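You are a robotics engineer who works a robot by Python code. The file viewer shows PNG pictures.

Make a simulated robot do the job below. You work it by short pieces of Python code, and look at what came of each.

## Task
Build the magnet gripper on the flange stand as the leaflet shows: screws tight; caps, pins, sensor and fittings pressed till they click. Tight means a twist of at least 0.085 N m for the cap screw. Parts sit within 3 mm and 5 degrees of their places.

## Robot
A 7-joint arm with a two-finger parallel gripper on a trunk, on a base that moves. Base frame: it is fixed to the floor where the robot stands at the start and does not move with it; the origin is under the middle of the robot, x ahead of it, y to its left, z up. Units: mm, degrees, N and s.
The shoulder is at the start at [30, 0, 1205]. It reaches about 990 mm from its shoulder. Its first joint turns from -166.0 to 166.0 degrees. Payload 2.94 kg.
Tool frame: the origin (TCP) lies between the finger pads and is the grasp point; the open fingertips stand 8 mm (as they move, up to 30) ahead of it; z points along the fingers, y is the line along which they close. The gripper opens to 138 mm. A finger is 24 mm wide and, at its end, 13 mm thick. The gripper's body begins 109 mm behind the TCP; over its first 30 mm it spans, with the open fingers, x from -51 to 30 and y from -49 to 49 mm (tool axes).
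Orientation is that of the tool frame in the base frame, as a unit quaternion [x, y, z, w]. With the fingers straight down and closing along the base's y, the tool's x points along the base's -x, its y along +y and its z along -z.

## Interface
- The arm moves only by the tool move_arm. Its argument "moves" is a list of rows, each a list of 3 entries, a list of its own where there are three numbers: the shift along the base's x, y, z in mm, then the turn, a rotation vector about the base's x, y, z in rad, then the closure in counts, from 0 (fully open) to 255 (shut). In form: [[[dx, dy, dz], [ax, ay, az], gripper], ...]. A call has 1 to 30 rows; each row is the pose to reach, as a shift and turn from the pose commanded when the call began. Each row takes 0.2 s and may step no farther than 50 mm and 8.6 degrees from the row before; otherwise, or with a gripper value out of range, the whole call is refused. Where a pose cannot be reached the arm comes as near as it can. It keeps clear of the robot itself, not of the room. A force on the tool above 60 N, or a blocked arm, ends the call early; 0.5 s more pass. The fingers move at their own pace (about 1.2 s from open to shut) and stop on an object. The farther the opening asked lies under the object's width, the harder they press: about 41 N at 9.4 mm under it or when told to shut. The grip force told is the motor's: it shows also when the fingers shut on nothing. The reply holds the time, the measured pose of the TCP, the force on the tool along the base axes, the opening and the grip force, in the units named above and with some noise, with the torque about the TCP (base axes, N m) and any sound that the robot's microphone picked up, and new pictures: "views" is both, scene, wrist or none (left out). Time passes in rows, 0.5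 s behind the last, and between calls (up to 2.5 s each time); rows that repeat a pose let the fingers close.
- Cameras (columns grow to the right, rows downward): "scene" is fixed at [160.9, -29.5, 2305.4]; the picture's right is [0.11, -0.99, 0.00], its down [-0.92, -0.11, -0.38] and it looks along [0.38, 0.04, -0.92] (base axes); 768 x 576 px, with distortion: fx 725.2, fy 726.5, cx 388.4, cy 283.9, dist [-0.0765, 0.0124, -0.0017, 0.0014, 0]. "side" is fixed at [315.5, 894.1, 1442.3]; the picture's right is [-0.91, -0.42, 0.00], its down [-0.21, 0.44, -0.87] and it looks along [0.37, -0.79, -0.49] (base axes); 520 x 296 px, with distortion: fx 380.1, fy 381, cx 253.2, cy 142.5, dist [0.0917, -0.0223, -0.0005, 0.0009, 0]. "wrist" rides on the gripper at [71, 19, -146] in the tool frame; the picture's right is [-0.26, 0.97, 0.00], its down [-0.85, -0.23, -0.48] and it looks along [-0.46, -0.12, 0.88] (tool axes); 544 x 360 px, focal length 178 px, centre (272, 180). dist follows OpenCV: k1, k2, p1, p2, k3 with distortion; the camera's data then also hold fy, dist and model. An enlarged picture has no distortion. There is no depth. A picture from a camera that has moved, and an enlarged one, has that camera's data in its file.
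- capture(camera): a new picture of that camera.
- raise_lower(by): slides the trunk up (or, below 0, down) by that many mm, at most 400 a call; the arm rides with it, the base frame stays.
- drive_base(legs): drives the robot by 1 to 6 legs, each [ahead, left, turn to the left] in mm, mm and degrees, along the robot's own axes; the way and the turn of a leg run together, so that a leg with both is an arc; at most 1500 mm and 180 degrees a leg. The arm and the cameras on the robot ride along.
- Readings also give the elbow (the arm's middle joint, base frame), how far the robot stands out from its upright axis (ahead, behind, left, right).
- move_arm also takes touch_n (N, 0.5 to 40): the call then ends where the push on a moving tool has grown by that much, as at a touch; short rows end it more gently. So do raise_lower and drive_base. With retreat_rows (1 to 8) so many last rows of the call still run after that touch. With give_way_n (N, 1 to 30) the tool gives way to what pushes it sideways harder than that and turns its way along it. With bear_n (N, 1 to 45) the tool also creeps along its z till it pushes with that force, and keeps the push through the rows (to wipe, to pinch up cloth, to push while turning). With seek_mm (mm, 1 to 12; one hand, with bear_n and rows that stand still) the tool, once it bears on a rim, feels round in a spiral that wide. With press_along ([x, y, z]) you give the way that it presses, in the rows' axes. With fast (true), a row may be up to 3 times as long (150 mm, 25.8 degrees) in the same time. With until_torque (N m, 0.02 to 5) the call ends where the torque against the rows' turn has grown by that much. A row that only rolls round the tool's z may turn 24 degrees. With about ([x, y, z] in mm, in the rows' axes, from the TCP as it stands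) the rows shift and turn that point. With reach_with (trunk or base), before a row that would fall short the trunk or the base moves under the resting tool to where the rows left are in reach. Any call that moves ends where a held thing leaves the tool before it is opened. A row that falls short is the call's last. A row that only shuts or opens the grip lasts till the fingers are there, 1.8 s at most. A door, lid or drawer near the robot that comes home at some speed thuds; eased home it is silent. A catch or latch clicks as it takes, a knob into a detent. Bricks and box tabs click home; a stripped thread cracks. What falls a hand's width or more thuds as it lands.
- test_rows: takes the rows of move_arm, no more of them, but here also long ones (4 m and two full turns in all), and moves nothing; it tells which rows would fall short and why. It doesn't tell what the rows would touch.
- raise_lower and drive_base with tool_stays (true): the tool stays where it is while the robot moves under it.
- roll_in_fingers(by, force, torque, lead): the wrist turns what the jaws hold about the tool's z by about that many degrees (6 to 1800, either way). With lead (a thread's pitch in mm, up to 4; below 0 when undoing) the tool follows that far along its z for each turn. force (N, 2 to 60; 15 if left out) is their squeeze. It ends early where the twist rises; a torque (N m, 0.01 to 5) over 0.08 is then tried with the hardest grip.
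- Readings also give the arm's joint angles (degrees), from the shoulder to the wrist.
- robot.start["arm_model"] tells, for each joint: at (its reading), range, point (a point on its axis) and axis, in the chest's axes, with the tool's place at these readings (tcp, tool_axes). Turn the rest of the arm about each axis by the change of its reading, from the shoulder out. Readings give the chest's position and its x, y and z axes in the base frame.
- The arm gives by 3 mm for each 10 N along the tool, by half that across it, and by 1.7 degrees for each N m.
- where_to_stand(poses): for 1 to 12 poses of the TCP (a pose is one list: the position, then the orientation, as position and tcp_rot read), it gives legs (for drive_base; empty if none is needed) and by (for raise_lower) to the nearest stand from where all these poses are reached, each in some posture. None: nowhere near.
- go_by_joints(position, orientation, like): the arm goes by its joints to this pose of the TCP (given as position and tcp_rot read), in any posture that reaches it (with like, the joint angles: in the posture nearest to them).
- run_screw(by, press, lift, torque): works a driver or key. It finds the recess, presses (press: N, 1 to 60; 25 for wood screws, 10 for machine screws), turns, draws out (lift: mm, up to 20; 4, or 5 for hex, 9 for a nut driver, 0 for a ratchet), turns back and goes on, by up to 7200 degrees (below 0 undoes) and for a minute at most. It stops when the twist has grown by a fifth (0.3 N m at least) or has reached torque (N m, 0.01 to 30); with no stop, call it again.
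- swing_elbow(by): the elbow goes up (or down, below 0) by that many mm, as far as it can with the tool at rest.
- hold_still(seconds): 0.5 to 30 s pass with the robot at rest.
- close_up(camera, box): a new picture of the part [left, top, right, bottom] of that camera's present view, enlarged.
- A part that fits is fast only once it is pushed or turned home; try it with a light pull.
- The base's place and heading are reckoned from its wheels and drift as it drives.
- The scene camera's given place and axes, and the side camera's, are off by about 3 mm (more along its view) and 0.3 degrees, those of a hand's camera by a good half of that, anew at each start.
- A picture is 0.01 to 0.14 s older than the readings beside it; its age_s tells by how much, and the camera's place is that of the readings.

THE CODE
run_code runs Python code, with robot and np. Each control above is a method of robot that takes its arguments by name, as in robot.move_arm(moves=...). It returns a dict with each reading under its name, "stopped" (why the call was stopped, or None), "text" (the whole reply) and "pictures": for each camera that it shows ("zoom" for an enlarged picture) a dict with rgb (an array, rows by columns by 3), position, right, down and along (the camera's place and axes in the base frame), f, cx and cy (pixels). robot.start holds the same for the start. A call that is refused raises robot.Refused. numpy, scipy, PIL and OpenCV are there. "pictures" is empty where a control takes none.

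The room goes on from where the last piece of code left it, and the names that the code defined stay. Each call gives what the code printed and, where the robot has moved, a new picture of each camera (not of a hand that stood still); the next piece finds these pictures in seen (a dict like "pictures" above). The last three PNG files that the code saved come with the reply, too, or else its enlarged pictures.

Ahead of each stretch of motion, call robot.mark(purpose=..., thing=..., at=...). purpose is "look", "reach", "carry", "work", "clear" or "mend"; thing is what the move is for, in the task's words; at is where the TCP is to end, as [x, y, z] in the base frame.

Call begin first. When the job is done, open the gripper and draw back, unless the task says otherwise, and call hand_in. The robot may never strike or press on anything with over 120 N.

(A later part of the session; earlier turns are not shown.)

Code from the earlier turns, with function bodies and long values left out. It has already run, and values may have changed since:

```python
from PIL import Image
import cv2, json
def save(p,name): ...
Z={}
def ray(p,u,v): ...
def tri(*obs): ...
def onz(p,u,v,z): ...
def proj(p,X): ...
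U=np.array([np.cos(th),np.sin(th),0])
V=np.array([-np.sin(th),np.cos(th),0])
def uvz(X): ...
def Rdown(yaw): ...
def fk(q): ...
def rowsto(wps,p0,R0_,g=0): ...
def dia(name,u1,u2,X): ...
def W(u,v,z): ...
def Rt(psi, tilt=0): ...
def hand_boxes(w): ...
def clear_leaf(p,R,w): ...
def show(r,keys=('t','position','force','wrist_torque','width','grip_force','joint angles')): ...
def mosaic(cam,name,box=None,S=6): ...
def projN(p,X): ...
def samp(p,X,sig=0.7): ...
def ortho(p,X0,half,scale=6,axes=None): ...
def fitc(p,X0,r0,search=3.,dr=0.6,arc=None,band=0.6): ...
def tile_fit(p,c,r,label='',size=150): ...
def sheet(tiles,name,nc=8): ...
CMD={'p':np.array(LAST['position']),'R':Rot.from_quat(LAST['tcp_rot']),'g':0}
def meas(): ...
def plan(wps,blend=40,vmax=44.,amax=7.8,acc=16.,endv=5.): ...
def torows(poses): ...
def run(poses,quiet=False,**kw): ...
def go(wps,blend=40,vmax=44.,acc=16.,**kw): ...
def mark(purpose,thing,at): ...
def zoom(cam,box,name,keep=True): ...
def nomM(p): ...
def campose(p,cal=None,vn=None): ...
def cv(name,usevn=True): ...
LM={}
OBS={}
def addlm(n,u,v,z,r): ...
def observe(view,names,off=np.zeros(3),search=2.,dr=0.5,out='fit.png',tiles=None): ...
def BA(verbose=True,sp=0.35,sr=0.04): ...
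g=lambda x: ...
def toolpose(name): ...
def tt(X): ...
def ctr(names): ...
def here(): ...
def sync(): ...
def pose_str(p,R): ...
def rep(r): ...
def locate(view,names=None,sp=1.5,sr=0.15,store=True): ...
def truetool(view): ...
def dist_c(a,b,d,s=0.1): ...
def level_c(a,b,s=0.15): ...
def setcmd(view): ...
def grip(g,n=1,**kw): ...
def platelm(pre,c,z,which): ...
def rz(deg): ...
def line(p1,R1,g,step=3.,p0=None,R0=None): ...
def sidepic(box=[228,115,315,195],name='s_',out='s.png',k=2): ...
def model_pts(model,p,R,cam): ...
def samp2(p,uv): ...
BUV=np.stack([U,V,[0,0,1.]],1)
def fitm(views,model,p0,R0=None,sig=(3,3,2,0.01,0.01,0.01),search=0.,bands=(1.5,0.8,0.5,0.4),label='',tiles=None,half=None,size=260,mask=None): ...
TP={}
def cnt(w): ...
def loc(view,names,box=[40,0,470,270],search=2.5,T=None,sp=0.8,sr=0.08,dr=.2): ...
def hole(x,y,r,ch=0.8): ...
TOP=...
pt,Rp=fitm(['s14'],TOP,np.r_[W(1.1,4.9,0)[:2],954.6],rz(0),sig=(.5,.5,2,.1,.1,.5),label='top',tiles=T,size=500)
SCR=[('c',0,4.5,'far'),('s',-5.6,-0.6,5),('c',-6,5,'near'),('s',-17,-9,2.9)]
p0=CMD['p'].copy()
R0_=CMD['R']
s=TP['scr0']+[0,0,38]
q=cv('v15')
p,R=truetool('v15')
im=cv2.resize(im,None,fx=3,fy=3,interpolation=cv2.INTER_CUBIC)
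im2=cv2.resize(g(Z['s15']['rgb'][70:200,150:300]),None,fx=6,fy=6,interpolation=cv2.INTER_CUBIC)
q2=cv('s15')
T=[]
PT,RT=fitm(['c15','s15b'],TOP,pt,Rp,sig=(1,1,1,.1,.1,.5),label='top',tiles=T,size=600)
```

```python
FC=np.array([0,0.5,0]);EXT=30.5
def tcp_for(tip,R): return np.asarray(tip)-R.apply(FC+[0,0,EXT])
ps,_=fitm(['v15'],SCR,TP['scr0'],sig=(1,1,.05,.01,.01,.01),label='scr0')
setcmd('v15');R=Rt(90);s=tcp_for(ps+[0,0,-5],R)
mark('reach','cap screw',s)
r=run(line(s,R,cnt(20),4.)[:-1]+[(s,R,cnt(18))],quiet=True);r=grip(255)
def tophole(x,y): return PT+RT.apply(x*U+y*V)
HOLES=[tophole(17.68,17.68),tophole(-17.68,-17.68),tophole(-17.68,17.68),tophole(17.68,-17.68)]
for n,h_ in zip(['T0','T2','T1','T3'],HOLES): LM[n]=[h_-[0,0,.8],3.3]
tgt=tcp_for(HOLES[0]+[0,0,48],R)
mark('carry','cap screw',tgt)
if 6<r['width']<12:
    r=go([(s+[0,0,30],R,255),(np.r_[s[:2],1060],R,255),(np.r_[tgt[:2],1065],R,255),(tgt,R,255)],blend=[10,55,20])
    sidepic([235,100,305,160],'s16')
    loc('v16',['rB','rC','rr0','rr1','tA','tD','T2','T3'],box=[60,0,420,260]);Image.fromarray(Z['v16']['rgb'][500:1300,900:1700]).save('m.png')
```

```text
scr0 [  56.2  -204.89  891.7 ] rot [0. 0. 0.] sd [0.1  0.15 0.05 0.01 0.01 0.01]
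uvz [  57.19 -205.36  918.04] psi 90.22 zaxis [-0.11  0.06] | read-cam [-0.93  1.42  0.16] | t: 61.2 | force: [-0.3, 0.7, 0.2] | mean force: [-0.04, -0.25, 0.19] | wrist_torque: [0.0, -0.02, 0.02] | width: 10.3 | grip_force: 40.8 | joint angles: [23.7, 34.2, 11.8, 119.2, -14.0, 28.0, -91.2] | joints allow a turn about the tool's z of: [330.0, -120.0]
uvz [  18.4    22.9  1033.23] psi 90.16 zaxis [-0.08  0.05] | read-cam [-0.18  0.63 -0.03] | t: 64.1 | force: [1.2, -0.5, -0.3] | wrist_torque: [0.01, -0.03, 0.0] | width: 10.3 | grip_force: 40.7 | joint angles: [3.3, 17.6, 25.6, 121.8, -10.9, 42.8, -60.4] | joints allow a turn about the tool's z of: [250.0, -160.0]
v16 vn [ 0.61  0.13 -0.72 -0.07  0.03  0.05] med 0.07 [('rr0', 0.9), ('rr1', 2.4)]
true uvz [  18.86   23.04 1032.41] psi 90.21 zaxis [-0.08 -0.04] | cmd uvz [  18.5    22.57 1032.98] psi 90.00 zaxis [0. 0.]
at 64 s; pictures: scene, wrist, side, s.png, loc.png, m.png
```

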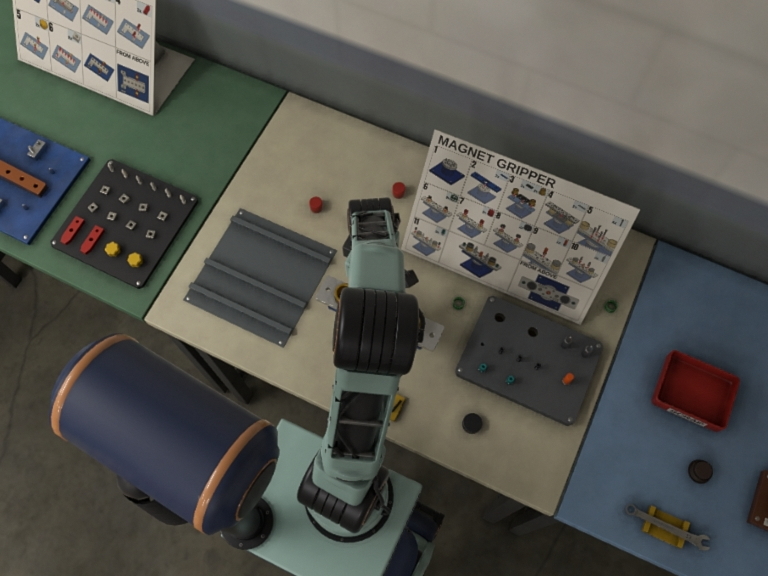

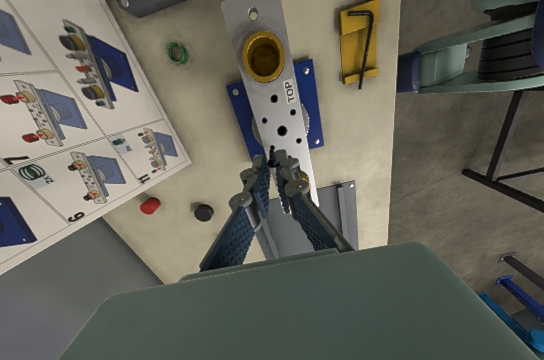

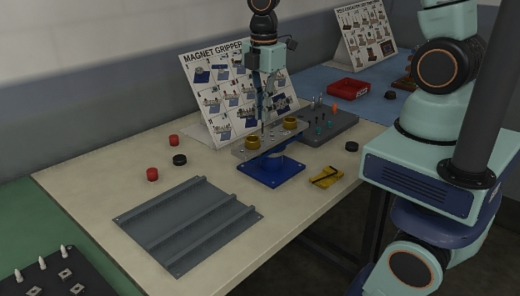

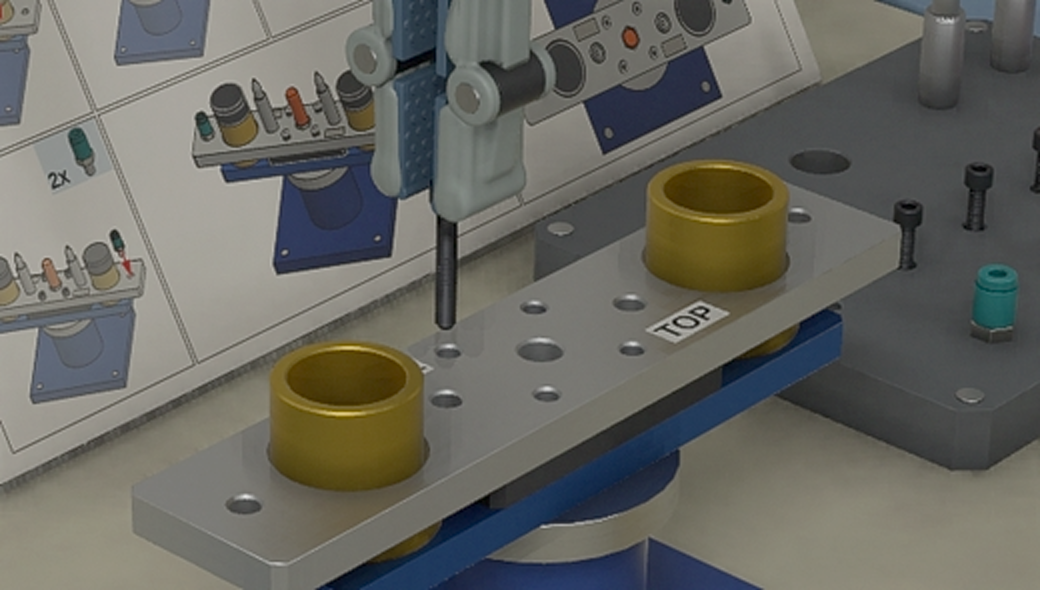

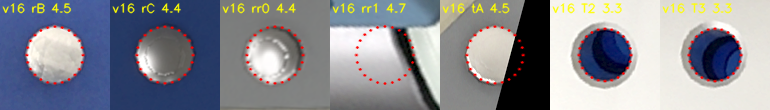

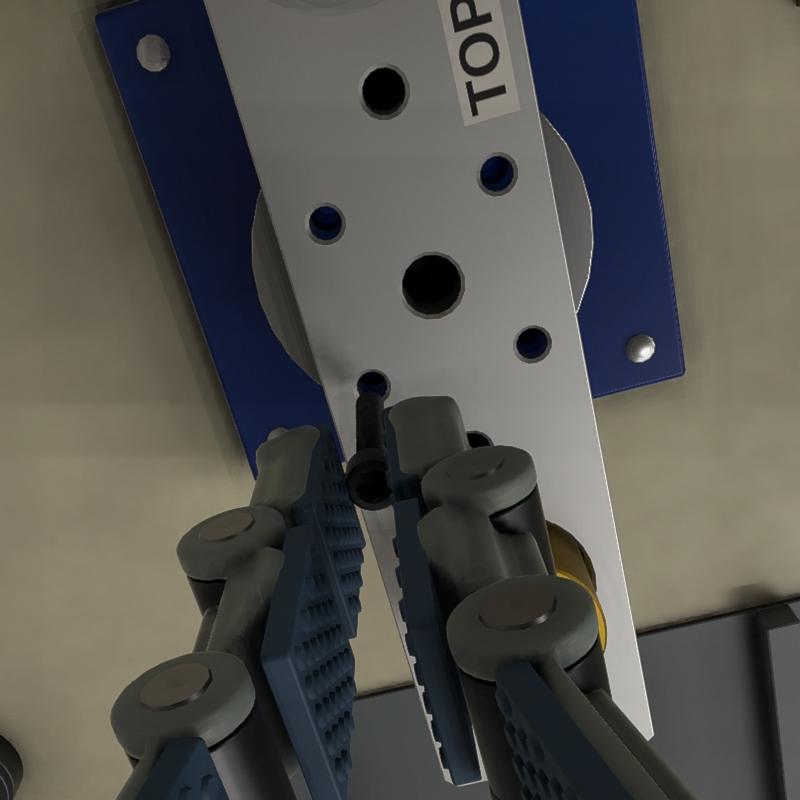

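```python
for n in ['rr1','rr0']: OBS.pop(('v16',n),None)
observe('v16',['T1'],search=1,dr=.1,tiles=[]);locate('v16',sp=.8,sr=.08)
SW=[('c',0,4.5,'far'),('s',-5.6,-0.6,4.9),('c',-6,4.9,'near'),('s',-44,-20,2.9),('c',-45,2.9,'near')]
SS=[('s',-44,-12,2.9),('c',-45.4,2.7,'near')]
def fitscrew(vw,vs,T):
    p,R=truetool(vw);X=p+R.apply(FC+[0,0,EXT-5])
    pc,Rc=fitm([vw,vs],{vw:SW,vs:SS},X,sig=(.7,.7,1,1,1,.01),search=1.2,bands=(1.,.6,.4,.3),label='screw',tiles=T,size=420)
    tip=pc+Rc.apply([0,0,-46]);print('tip',uvz(tip),'head in tool',R.inv().apply(pc-p));return pc,Rc,tip
T=[];pc,Rc,tip=fitscrew('v16','s16',T);sheet(T,'fit.png');print(uvz(HOLES[0]),uvz(LM['f0'][0]))
```

```text
v16 vn [ 0.62 -0.19 -0.48 -0.01  0.03  0.04] med 0.05 []
screw [  18.21   23.   1007.6 ] rot [ 0.31 -0.64 -0.  ] sd [0.13 0.2  0.4  0.4  0.24 0.01]
tip [ 18.72  23.25 961.61] head in tool [-0.1   0.67 25.12]
[ 18.    22.57 954.48] [ 18.55  22.68 921.57]
at 64 s; pictures: fit.png
```

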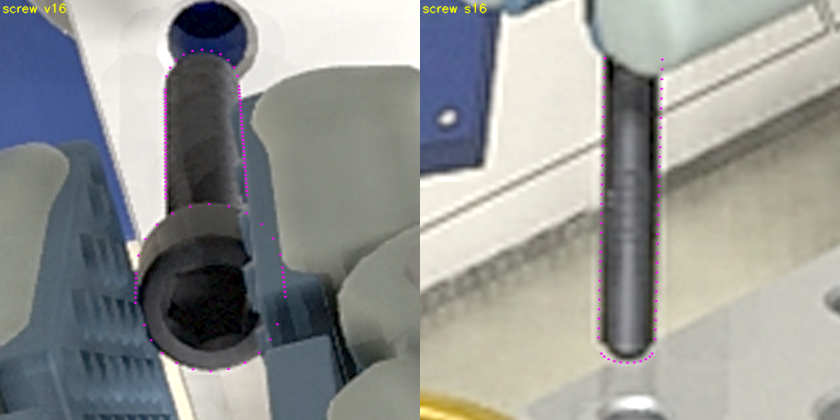

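```python
setcmd('v16');R=CMD['R']
p1=CMD['p']-0.55*U-0.6*V+[0,0,-3];z0=CMD['p'][2]-tip[2]
pa=np.r_[p1[:2],z0+950];pb=np.r_[(p1+0.2*U+0.1*V)[:2],z0+926];p2=np.r_[pb[:2],z0+920]
mark('carry','cap screw',p2)
r=run([(p1,R,255)]+line(pa,R,255,2.2,p1)+line(pb,R,255,4,pa)+line(p2,R,255,1.5,pb)+[(p2,R,255)]*2,touch_n=6)
sidepic([235,110,305,165],'s17');print('tip z by reading',here()[0][2]-z0,meas()[0][2]-z0)
```

```text
uvz [ 19.22  21.85 993.45] psi 90.20 zaxis [0.   0.03] | read-cam [-1.73  1.33 -1.25] | t: 67.8 | force: [1.7, 0.1, 0.7] | mean force: [1.62, -0.04, 0.27] | wrist_torque: [0.0, 0.01, -0.02] | width: 10.3 | grip_force: 41.1 | joint angles: [1.4, 22.5, 23.5, 123.5, -14.6, 36.6, -57.4] | joints allow a turn about the tool's z of: [300.0, -160.0]
tip z by reading 922.334556574747 921.0891476204636
at 68 s; pictures: scene, wrist, side, s.png
```

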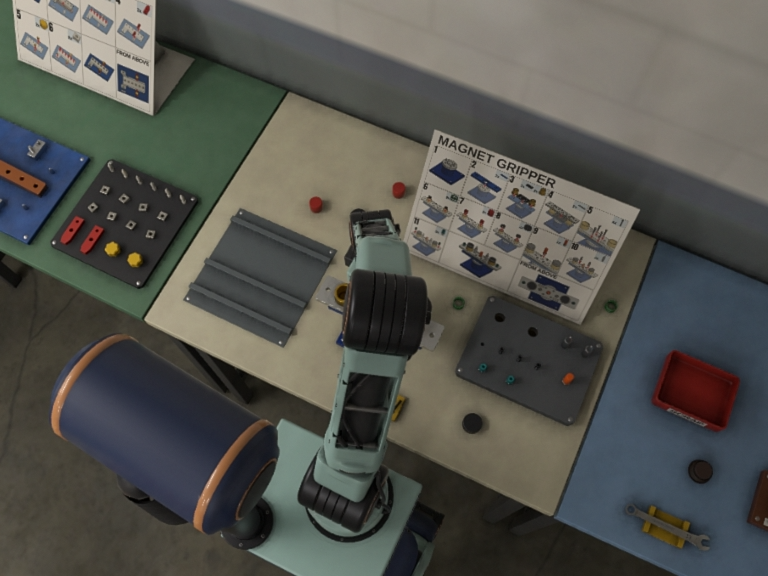

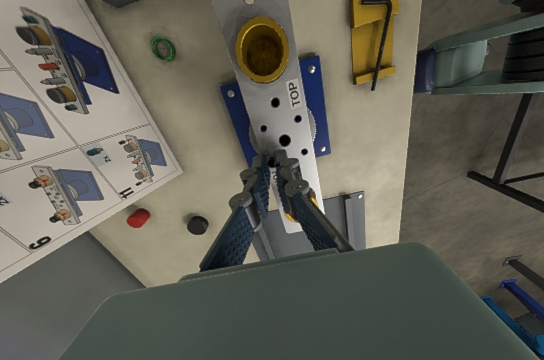

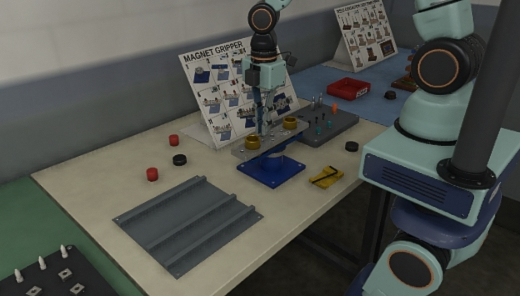

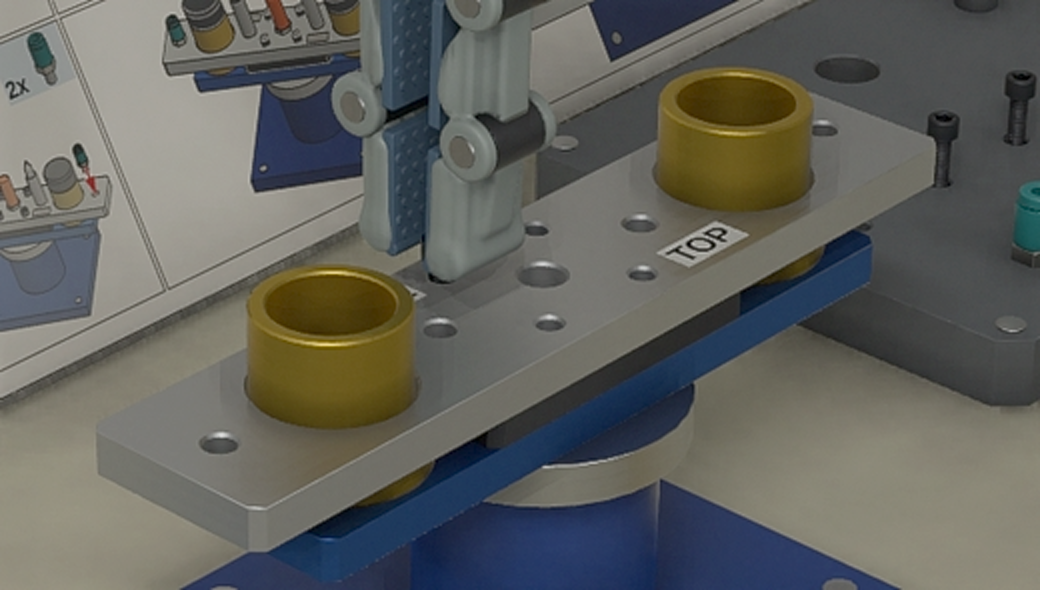

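```python
p3=CMD['p']+[0,0,-6]
r=run(line(p3,R,255,1.)+[(p3,R,255)]*2,touch_n=4)
loc('v17',['rB','rC','T2','T3','T1'],box=[190,30,370,200])
T=[];p,Rr=truetool('v17');ph,_=fitm(['v17'],SW[:3],p+Rr.apply([-.1,.67,25.1]),sig=(.2,.2,1,.01,.01,.01),label='head',tiles=T,size=400);sheet(T,'fit.png')
```

```text
uvz [ 19.26  21.83 993.41] psi 90.20 zaxis [-0.02  0.01] | read-cam [-1.77  1.35 -1.21] | t: 69.0 | force: [0.0, 0.4, 0.6] | wrist_torque: [-0.01, -0.03, 0.0] | width: 10.3 | grip_force: 41.0 | joint angles: [1.3, 22.5, 23.5, 123.4, -14.6, 36.7, -57.3] | joints allow a turn about the tool's z of: [300.0, -160.0] | stopped in row 3: the force on the tool changed by as much as was asked; the commanded pose now lies on the row's line, as far along as the tool got
v17 vn [ 0.2   0.16 -1.22  0.03  0.07 -0.01] med 0.07 []
true uvz [ 19.21  22.07 992.18] psi 90.19 zaxis [-0.1   0.02] | cmd uvz [ 19.26  21.83 993.41] psi 90.20 zaxis [-0.02  0.01]
head [ 18.45  22.16 966.86] rot [-0.  0. -0.] sd [0.11 0.18 0.46 0.01 0.01 0.01]
at 69 s; pictures: scene, wrist, side, loc.png, fit.png
```

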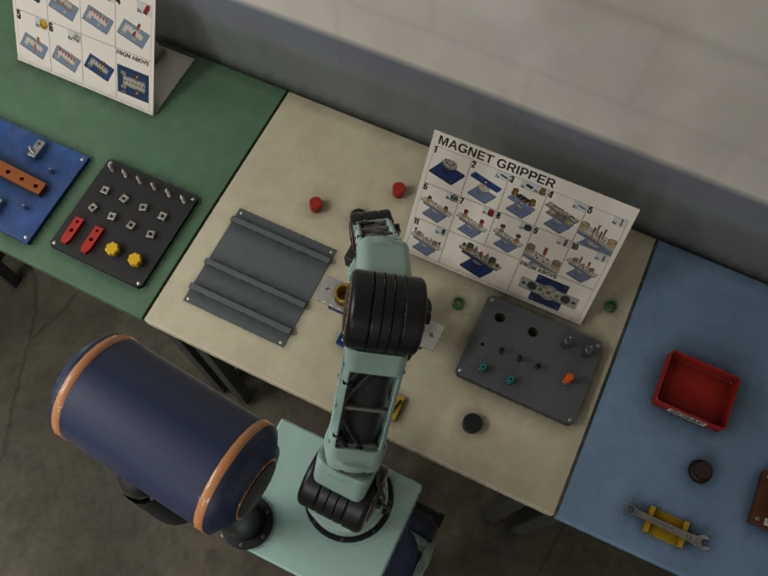

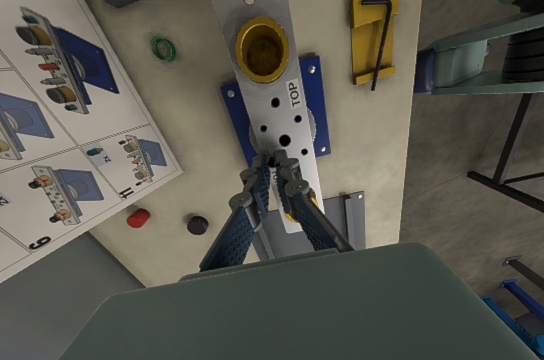

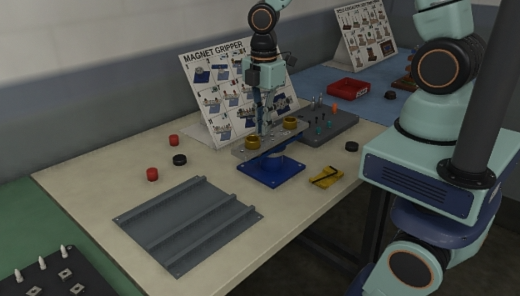

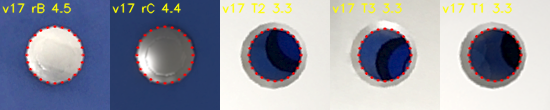

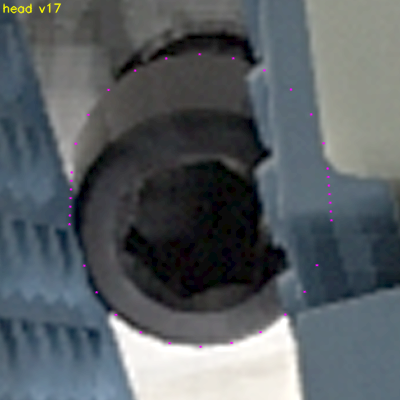

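```python
setcmd('v17')
mark('work','cap screw',CMD['p']+[0,0,-6.5])
r=robot.roll_in_fingers(by=1800,force=15,torque=0.12,lead=1.0);rep(r)
loc('v18',['rB','rC','T2','T3','T1'],box=[190,30,370,200])
T=[];p,Rr=truetool('v18');sidepic([240,115,300,160],'s18')
ph,_=fitm(['v18'],SW[:3],np.r_[HOLES[0][:2],962.],sig=(.2,.2,3,.01,.01,.01),bands=(2,1.5,.8,.5),label='head',tiles=T,size=400,half=12);sheet(T,'fit.png')
```

```text
uvz [ 19.38  23.37 988.05] psi 168.87 zaxis [0.08 0.25] | read-cam [ 0.43 -0.77  0.35] | t: 134.6 | force: [-0.9, 0.7, 1.0] | mean force: [-0.21, -0.11, 0.17] | wrist_torque: [0.0, 0.0, 0.02] | width: 15.7 | grip_force: 0.0 | joint angles: [-67.4, 35.1, -58.2, 123.7, 44.1, 45.1, 171.9] | fingers rolled: 1360.0 | strokes: 8
drop rC 0.17; v18 vn [ 0.21 -0.67 -0.66  0.   -0.04  0.05] med 0.04 [('T1', 0.9)]
true uvz [ 19.85  22.77 987.36] psi 168.92 zaxis [0.12 0.26] | cmd uvz [ 19.21  22.07 992.18] psi 90.19 zaxis [-0.1   0.02]
head [ 18.12  22.8  960.75] rot [ 0. -0.  0.] sd [0.18 0.14 0.59 0.01 0.01 0.01]
at 135 s; pictures: scene, wrist, side, loc.png, s.png, fit.png
```

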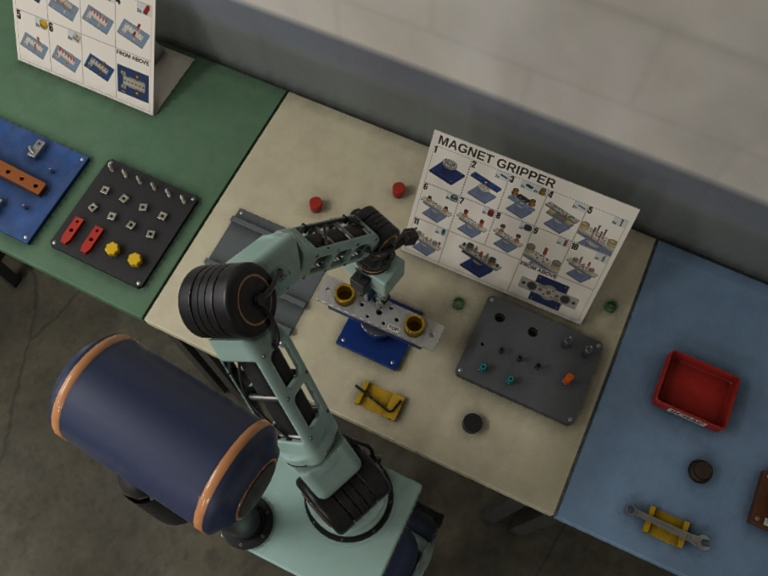

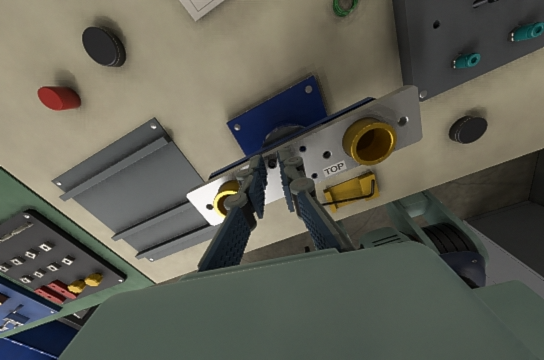

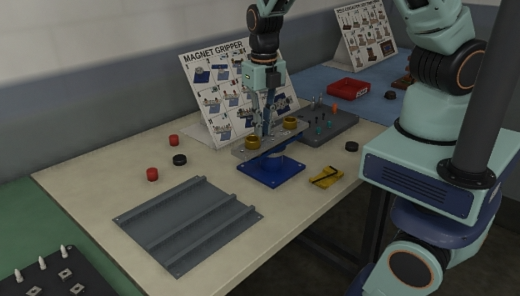

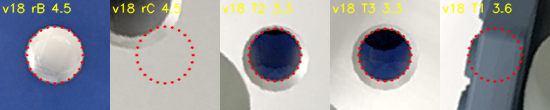

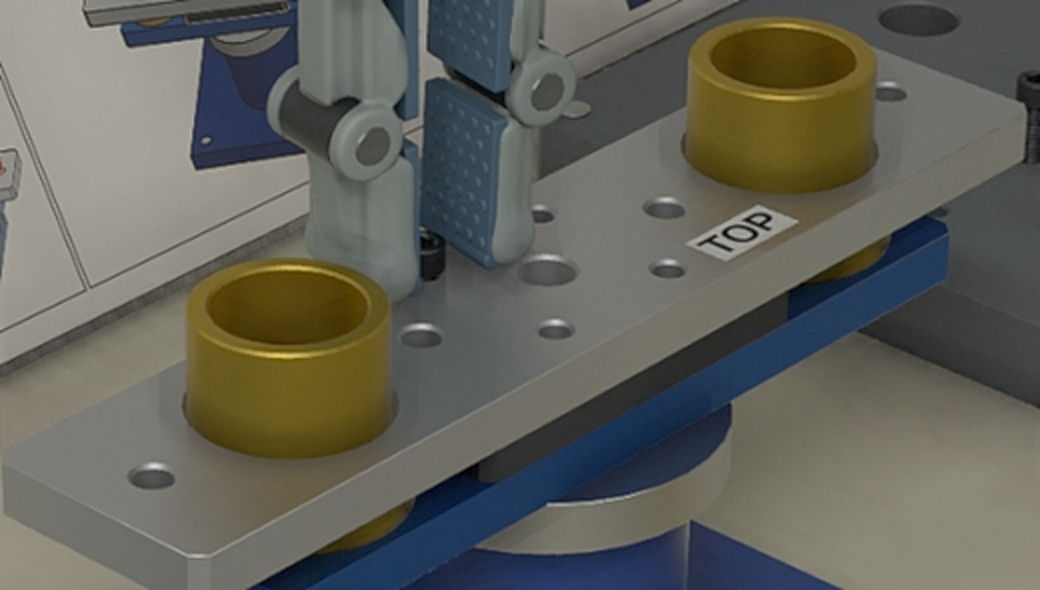

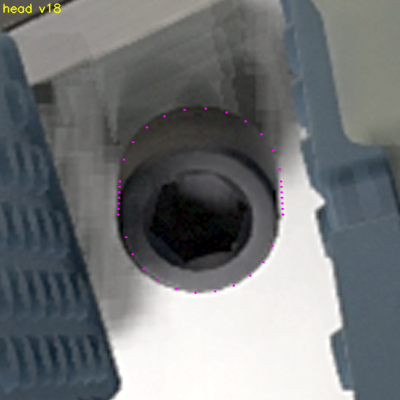

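```python
print(r['text'])
OBS.pop(('v18','T1'));locate('v18',sp=.8,sr=.08)
T=[];ph,_=fitm(['v18','s18'],{'v18':SW[:3],'s18':[('c',0,4.5,'far'),('s',-5.6,-0.6,4.9),('c',-6,4.9,'near')]},np.r_[HOLES[0][:2],961.5],sig=(.5,.5,3,.01,.01,.01),bands=(1.2,.8,.5),label='head',tiles=T,size=500,half=12,
   mask=lambda v,X,q:(projN(q,X)[:,0]>211) if v=='s18' else np.ones(len(X),bool));sheet(T,'fit.png')
print(pose_str(*truetool('v18')))
```

```text
t: 134.6
position: [680.0, 60.1, 988.4]
tcp_rot: [0.966, -0.257, 0.001, -0.003]
force: [-0.9, 0.7, 1.0]
mean force: [-0.21, -0.11, 0.17]
wrist_torque: [0.0, 0.0, 0.02]
width: 15.7
grip_force: 0.0
joint angles: [-67.4, 35.1, -58.2, 123.7, 44.1, 45.1, 171.9]
elbow: [454.5, 202.6, 1490.6]
trunk travel left (down, up): [-424.0, 29.0]
robot x, y, heading: [258.6, 69.8, -18.3]
stands out: [492.0, 283.0, 283.0, 283.0]
chest position: [258.1, 64.0, 1204.1]
chest axes: [[0.9493, -0.3143, 0.0], [0.3143, 0.9493, 0.0], [0.0, 0.0, 1.0]]
fingers rolled: 1360.0
strokes: 8
v18 vn [ 0.28 -0.69 -0.57  0.   -0.03  0.03] med 0.04 []
head [ 18.49  22.84 961.54] rot [ 0. -0.  0.] sd [0.17 0.13 0.29 0.01 0.01 0.01]
uvz [ 19.91  22.8  987.46] psi 168.91 zaxis [0.11 0.26]
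at 135 s; pictures: fit.png
```

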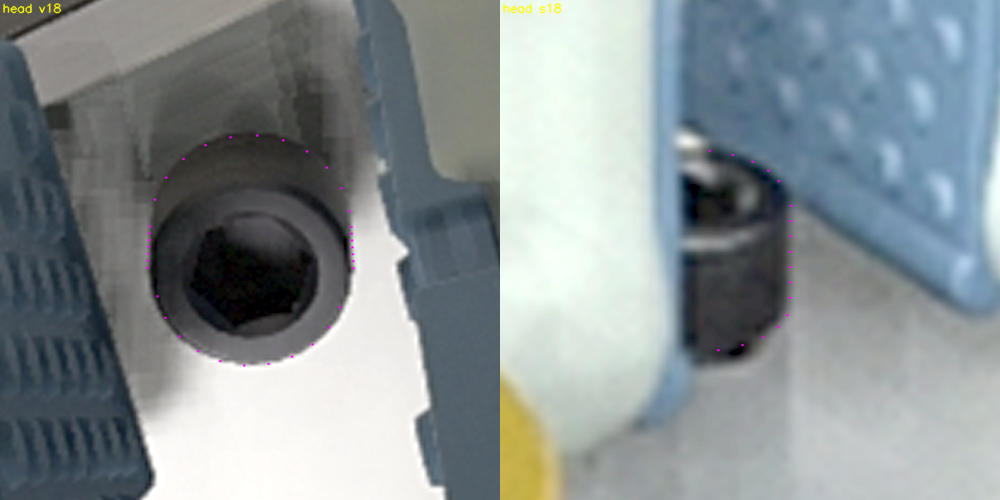

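```python
setcmd('v18');R=CMD['R'];s=tcp_for(ph+[0,0,-4.6],R)
mark('work','cap screw',s+[0,0,-1])
r=run([(s,R,cnt(15.7))],quiet=True)
r=robot.roll_in_fingers(by=720,force=15,torque=0.12,lead=1.0);rep(r)
loc('v19',['rB','rC','rA','rD','T2','T3','T1'],box=[190,30,370,210]);sidepic([240,115,300,160],'s19')
T=[];ph,_=fitm(['v19'],SW[:3],np.r_[ph[:2],960.6],sig=(.1,.1,3,.01,.01,.01),bands=(1.2,.8,.5),label='head',tiles=T,size=400,half=12);sheet(T,'fit.png')
```

```text
uvz [ 18.72  22.78 986.75] psi -67.88 zaxis [-0.52 -0.1 ] | read-cam [-0.78  0.03  0.25] | t: 173.6 | force: [0.4, 0.3, 0.4] | mean force: [-0.04, -0.02, -0.01] | wrist_torque: [-0.01, -0.03, 0.0] | width: 15.7 | grip_force: 0.0 | joint angles: [-40.6, 23.8, -24.7, 123.1, 16.5, 36.7, 72.7] | fingers rolled: 440.0 | strokes: 5 | stopped: the twist at the wrist rose to the torque asked for
v19 vn [-0.33 -0.44 -0.43  0.07  0.03  0.02] med 0.11 [('rB', 2.3)]
true uvz [ 18.45  22.41 986.24] psi -67.86 zaxis [-0.57 -0.04] | cmd uvz [ 18.52  23.19 987.44] psi 168.91 zaxis [0.11 0.26]
head [ 18.51  22.84 961.04] rot [ 0. -0. -0.] sd [0.08 0.1  0.37 0.01 0.01 0.01]
at 174 s; pictures: scene, wrist, side, loc.png, s.png, fit.png
```

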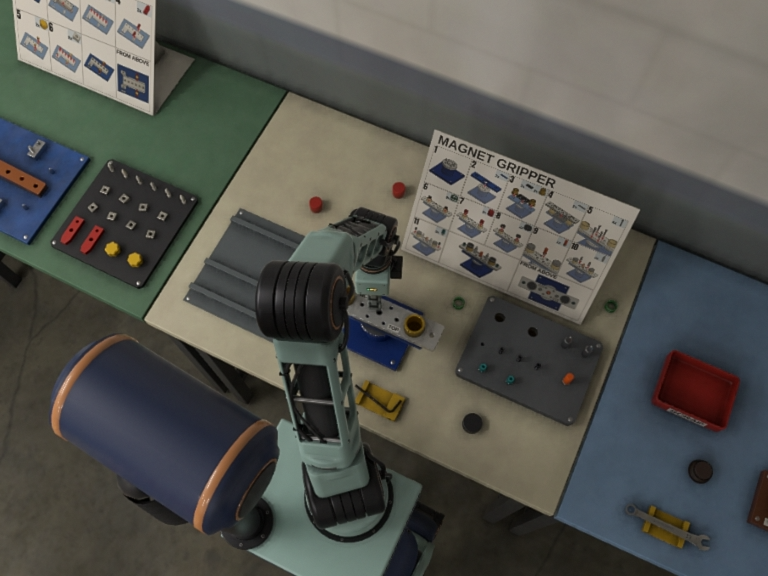

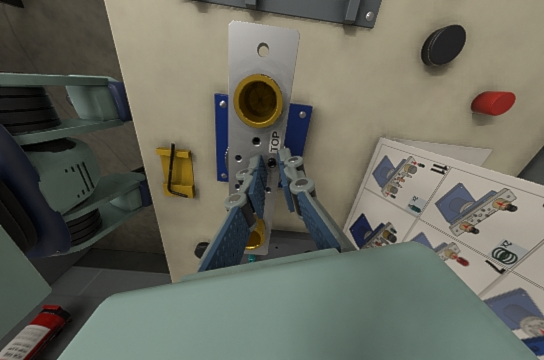

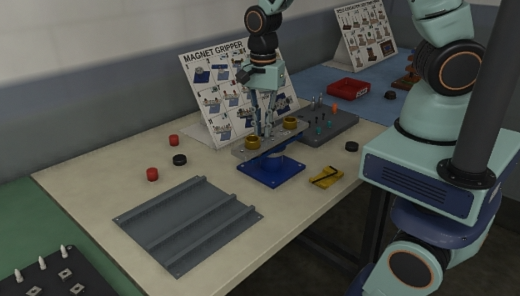

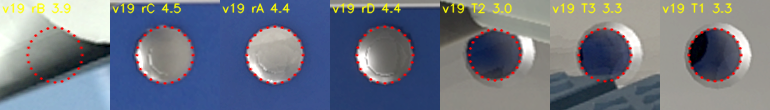

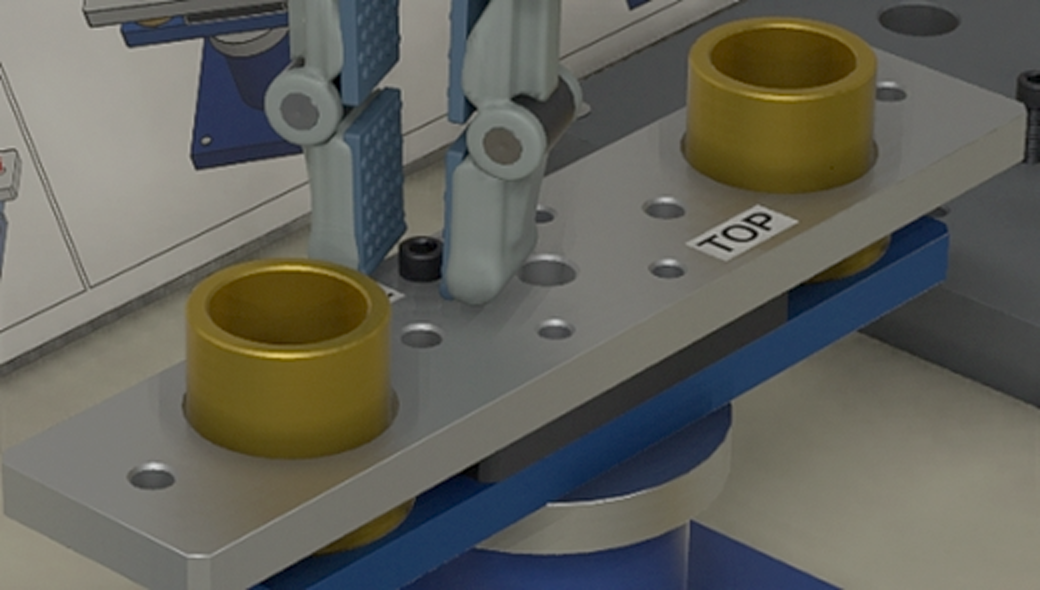

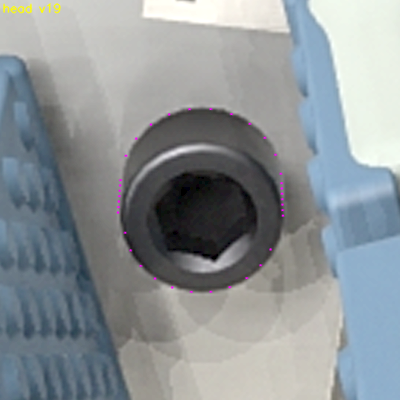

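```python
OBS.pop(('v19','rB'));OBS.pop(('v19','T2'));locate('v19',sp=.8,sr=.08)
HEADM=[('c',0,4.5,'far'),('s',-5.6,-0.6,4.9),('c',-6,4.9,'near')]
T=[];ph,_=fitm(['v19','s19'],HEADM,np.r_[ph[:2],960.6],sig=(.5,.5,3,.01,.01,.01),bands=(1.2,.8,.5),label='head',tiles=T,size=300,half=12)
def fetch_screw(i,view,psi=-90):
    p0=CMD['p'].copy();R=Rt(psi);s=tcp_for(TP['scr%d'%i]+[0,0,-5],R)
    mark('clear','cap screw',p0+[0,0,40]);mark('reach','cap screw',s)
    r=go([(np.r_[p0[:2],1035],CMD['R'],cnt(20)),(np.r_[s[:2],1015],R,cnt(20)),(s,R,cnt(20))],blend=[18,50])
    loc(view,['tA','tD','tC','rB','rC'],box=[130,0,420,260])
    T=[];ps,_=fitm([view],SCR,TP['scr%d'%i],sig=(1,1,.05,.01,.01,.01),search=1,label='scr',tiles=T,half=14,size=300);sheet(T,'fit.png');return ps
setcmd('v19');ps=fetch_screw(1,'v20')
```

```text
v19 vn [-0.39 -0.41 -0.39  0.07  0.02  0.01] med 0.10 []
head [ 18.58  22.55 960.3 ] rot [ 0.  0. -0.] sd [0.12 0.15 0.25 0.01 0.01 0.01]
uvz [  55.78 -244.55  917.92] psi -90.10 zaxis [ 0.12 -0.05] | read-cam [ 0.8   0.26 -1.32] | t: 176.4 | force: [-0.5, -0.1, 0.0] | wrist_torque: [0.02, 0.02, -0.02] | width: 19.6 | grip_force: 0.0 | joint angles: [-2.8, 37.6, -25.9, 117.1, 30.4, 31.7, 45.8] | joints allow a turn about the tool's z of: [150.0, -300.0]
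v20 vn [-0.12  0.23 -0.43  0.01  0.01  0.02] med 0.02 []
true uvz [  55.6  -244.36  917.48] psi -90.08 zaxis [ 0.11 -0.04] | cmd uvz [  55.8  -245.12  917.2 ] psi -90.00 zaxis [0. 0.]
scr [  56.22 -245.06  891.7 ] rot [-0. -0. -0.] sd [0.1  0.12 0.05 0.01 0.01 0.01]
at 176 s; pictures: scene, wrist, side, loc.png, fit.png
```

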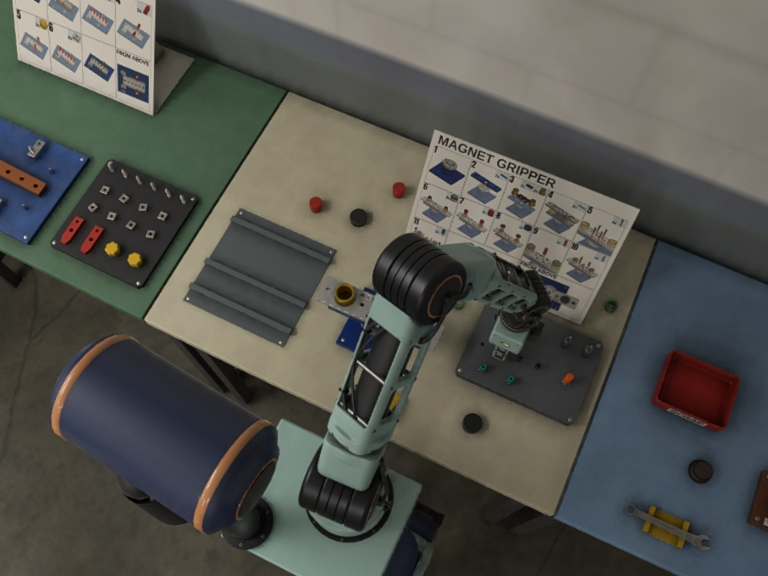

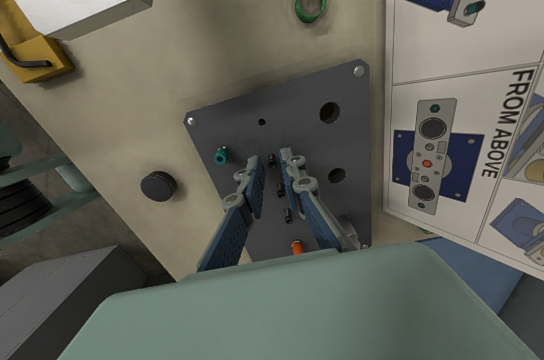

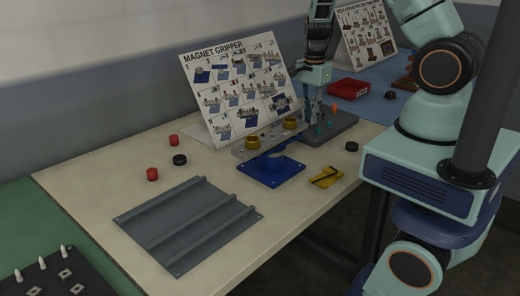

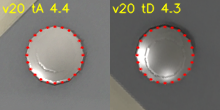

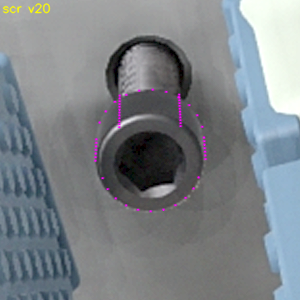

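```python
def carry_screw(view_g,ps,hole,vw,vs,psi=-90):
    setcmd(view_g);R=Rt(psi);s=tcp_for(ps+[0,0,-5],R)
    r=run([(s,R,cnt(16)),(s,R,255)],quiet=True)
    if r['grip_force']<35: r=grip(255,quiet=True)
    print('width',r['width'],r['grip_force'])
    if not 6<r['width']<12: return
    tgt=tcp_for(hole+[0,0,47],R);mark('carry','cap screw',tgt)
    r=go([(s+[0,0,30],R,255),(np.r_[s[:2],1062],R,255),(np.r_[tgt[:2],1065],R,255),(tgt,R,255)],blend=[10,55,20])
    sidepic([240,100,310,160],vs)
    loc(vw,['rA','rD','rB','rC'],box=[150,0,390,240])
setcmd('v20');carry_screw('v20',ps,HOLES[1],'v21','s21')
T=[];pc,Rc,tip=fitscrew('v21','s21',T)
TOPH=hole(0,0,6.2)+hole(0,38,4.2)+hole(0,-38,4.2)+hole(0,114,4.2)+hole(0,-114,4.2)+hole(17.68,-17.68,3.3)+hole(-17.68,17.68,3.3)+TOP[:4]
pt,Rp=fitm(['v21','s21'],TOPH,PT,RT,sig=(.5,.5,.1,.05,.05,.3),bands=(.8,.5,.4),label='top',tiles=T,size=420);sheet(T,'fit.png',4)
```

```text
width 9.9 40.7
uvz [ -17.38  -13.4  1031.84] psi -90.06 zaxis [-0.    0.05] | read-cam [-0.92  1.47 -0.44] | t: 180.2 | force: [-0.1, 0.2, -0.2] | wrist_torque: [0.02, -0.01, 0.01] | width: 9.9 | grip_force: 40.9 | joint angles: [-44.9, 11.9, -31.6, 130.4, 9.7, 39.7, 97.0] | joints allow a turn about the tool's z of: [130.0, -280.0]
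v21 vn [-0.54  0.05 -0.18  0.01  0.02 -0.04] med 0.08 []
true uvz [ -18.    -13.5  1031.66] psi -90.10 zaxis [-0.02  0.06] | cmd uvz [ -17.58  -13.07 1031.99] psi -90.00 zaxis [0. 0.]
screw [ -17.51  -13.48 1006.16] rot [-0. -0.  0.] sd [0.14 0.24 0.54 0.45 0.28 0.01]
tip [-17.51 -13.48 960.16] head in tool [ 0.   0.5 25.5]
top [  0.61   4.83 954.41] rot [0.04 0.07 0.43] sd [0.03 0.04 0.06 0.04 0.05 0.03]
at 180 s; pictures: scene, wrist, side, s.png, loc.png, fit.png
```

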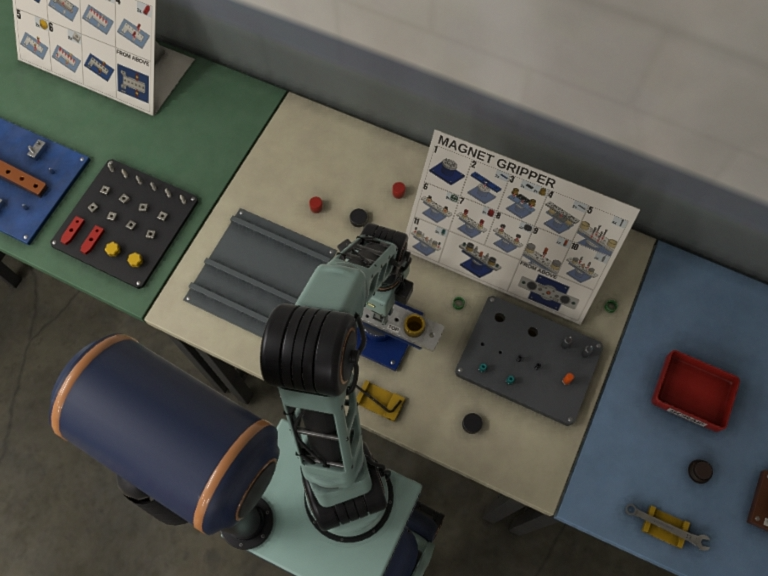

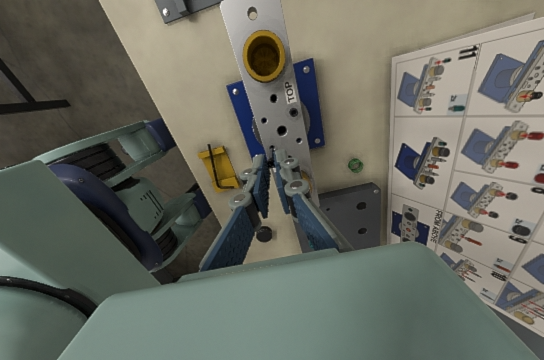

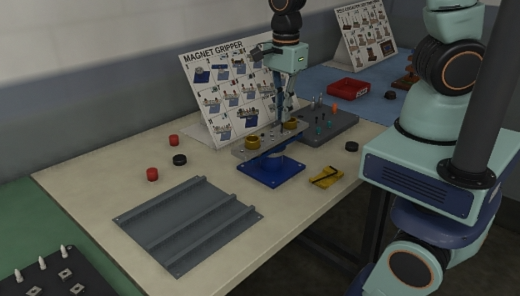

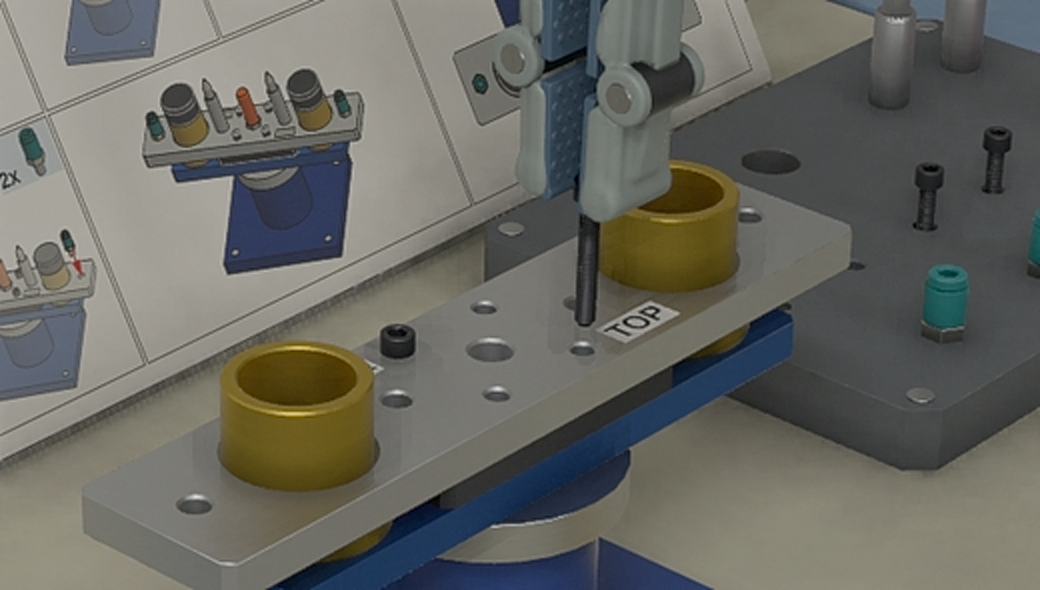

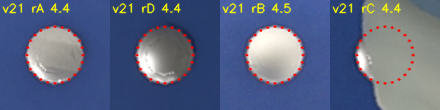

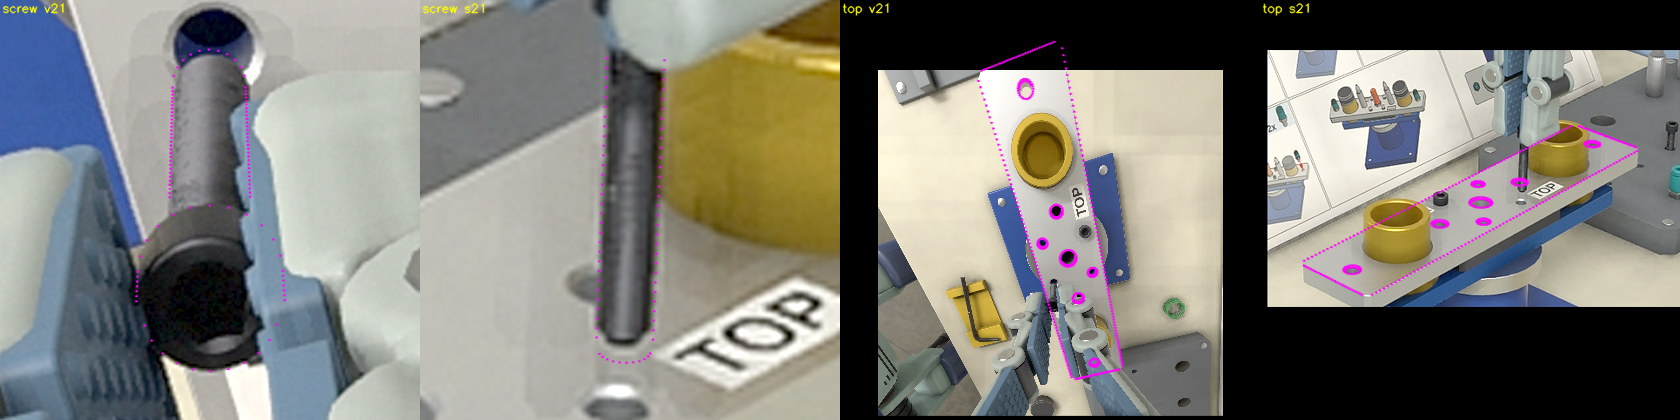

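```python
import scipy.optimize as so_
def least_squares(f,x0,method='trf',**kw):
    x0=np.array(x0,float);x0[np.abs(x0)<1e-4]=0.
    return so_.least_squares(f,x0,method=method,**kw)
SS=[('s',-43,-12,2.85),('c',-45.6,2.2,'near')];SW=[('c',0,4.5,'far'),('s',-5.6,-0.6,4.9),('c',-6,4.9,'near'),('s',-43,-20,2.85),('c',-44.6,2.85,'near')]
T=[];pc,Rc,tip=fitscrew('v21','s21',T);sheet(T,'fit.png')
PT,RT=pt,Rp;HOLES=[tophole(17.68,17.68),tophole(-17.68,-17.68),tophole(-17.68,17.68),tophole(17.68,-17.68)]
for n,h_ in zip(['T0','T2','T1','T3'],HOLES): LM[n]=[h_-[0,0,.8],3.3]
print(uvz(HOLES[1]),uvz(LM['f2'][0]))
```

```text
screw [ -17.58  -13.35 1006.34] rot [-0.33 -0.18 -0.  ] sd [0.14 0.2  0.45 0.28 0.24 0.01]
tip [-17.44 -13.62 960.34] head in tool [ 0.13  0.43 25.32]
[-16.94 -12.98 954.42] [-16.81 -12.8  921.72]
at 180 s; pictures: fit.png
```

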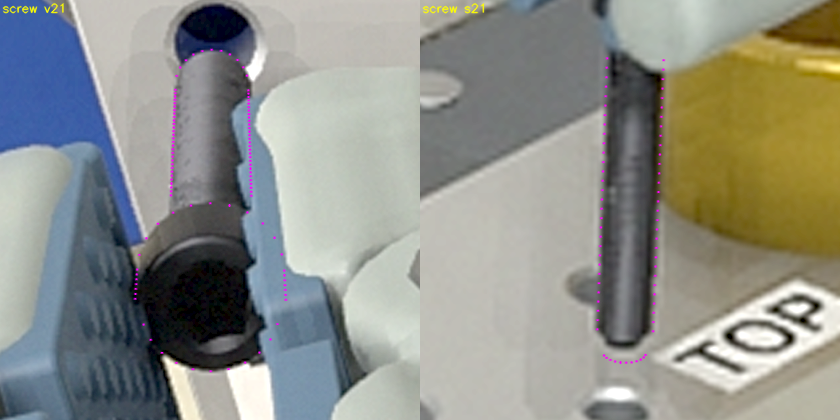

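```python
SS=[('s',-41,-12,2.85),('c',-44,2.0,'near')];SW=[('c',0,4.5,'far'),('s',-5.6,-0.6,4.9),('c',-6,4.9,'near'),('s',-41,-20,2.85),('c',-42.8,2.85,'near')]
def fitscrew(vw,vs,T):
    p,R=truetool(vw);X=p+R.apply(FC+[0,0,EXT-5.2])
    pc,Rc=fitm([vw,vs],{vw:SW,vs:SS},X,sig=(.7,.7,.7,1,1,.01),search=1.2,bands=(1.,.6,.4,.3),label='screw',tiles=T,size=360)
    tip=pc+Rc.apply([0,0,-44]);print('tip',uvz(tip),'head in tool',R.inv().apply(pc-p));return pc,Rc,tip
T=[];pc,Rc,tip=fitscrew('v21','s21',T);sheet(T,'fit.png')
def insert_screw(vw,pc,tip,hole,fl):
    setcmd(vw);R=CMD['R'];z0=CMD['p'][2]-tip[2]
    d=(hole-tip)*[1,1,0];d2=((hole+fl)/2-(tip+pc)/2)*[1,1,0];print('shift',d@BUV,d2@BUV)
    if np.linalg.norm(d)>2.5: print('too far');return
    p1=CMD['p']+d+[0,0,-3];pa=np.r_[p1[:2],z0+950];pb=np.r_[(CMD['p']+d2)[:2],z0+927];p2=np.r_[pb[:2],z0+919.5]
    mark('carry','cap screw',pb+[0,0,-5])
    r=run([(p1,R,255)]+line(pa,R,255,2.4,p1)+line(pb,R,255,4,pa)+line(p2,R,255,1.25,pb)+[(p2,R,255)]*2,touch_n=5)
    print('tip z by readings',here()[0][2]-z0,meas()[0][2]-z0);return r
r=insert_screw('v21',pc,tip,HOLES[1],LM['f2'][0]);sidepic([240,110,310,165],'s_');
```

```text
screw [ -17.63  -13.48 1006.12] rot [ 0.23 -0.34 -0.  ] sd [0.13 0.15 0.29 0.3  0.26 0.01]
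tip [-17.37 -13.3  962.13] head in tool [ 0.    0.38 25.54]
shift [0.43 0.31 0.  ] [0.63 0.5  0.  ]
uvz [-17.   -12.24 990.6 ] psi -90.16 zaxis [-0.01  0.01] | read-cam [-0.44 -0.97  0.3 ] | t: 184.3 | force: [0.4, -0.2, -0.3] | wrist_torque: [0.02, 0.03, 0.02] | width: 9.9 | grip_force: 41.0 | joint angles: [-41.6, 18.0, -28.5, 131.8, 15.6, 33.2, 91.7] | joints allow a turn about the tool's z of: [130.0, -340.0] | stopped in row 18: the force on the tool changed by as much as was asked; the commanded pose now lies on the row's line, as far along as the tool got
tip z by readings 921.0616097884996 921.3637602262
at 184 s; pictures: scene, wrist, side, fit.png, s.png
```

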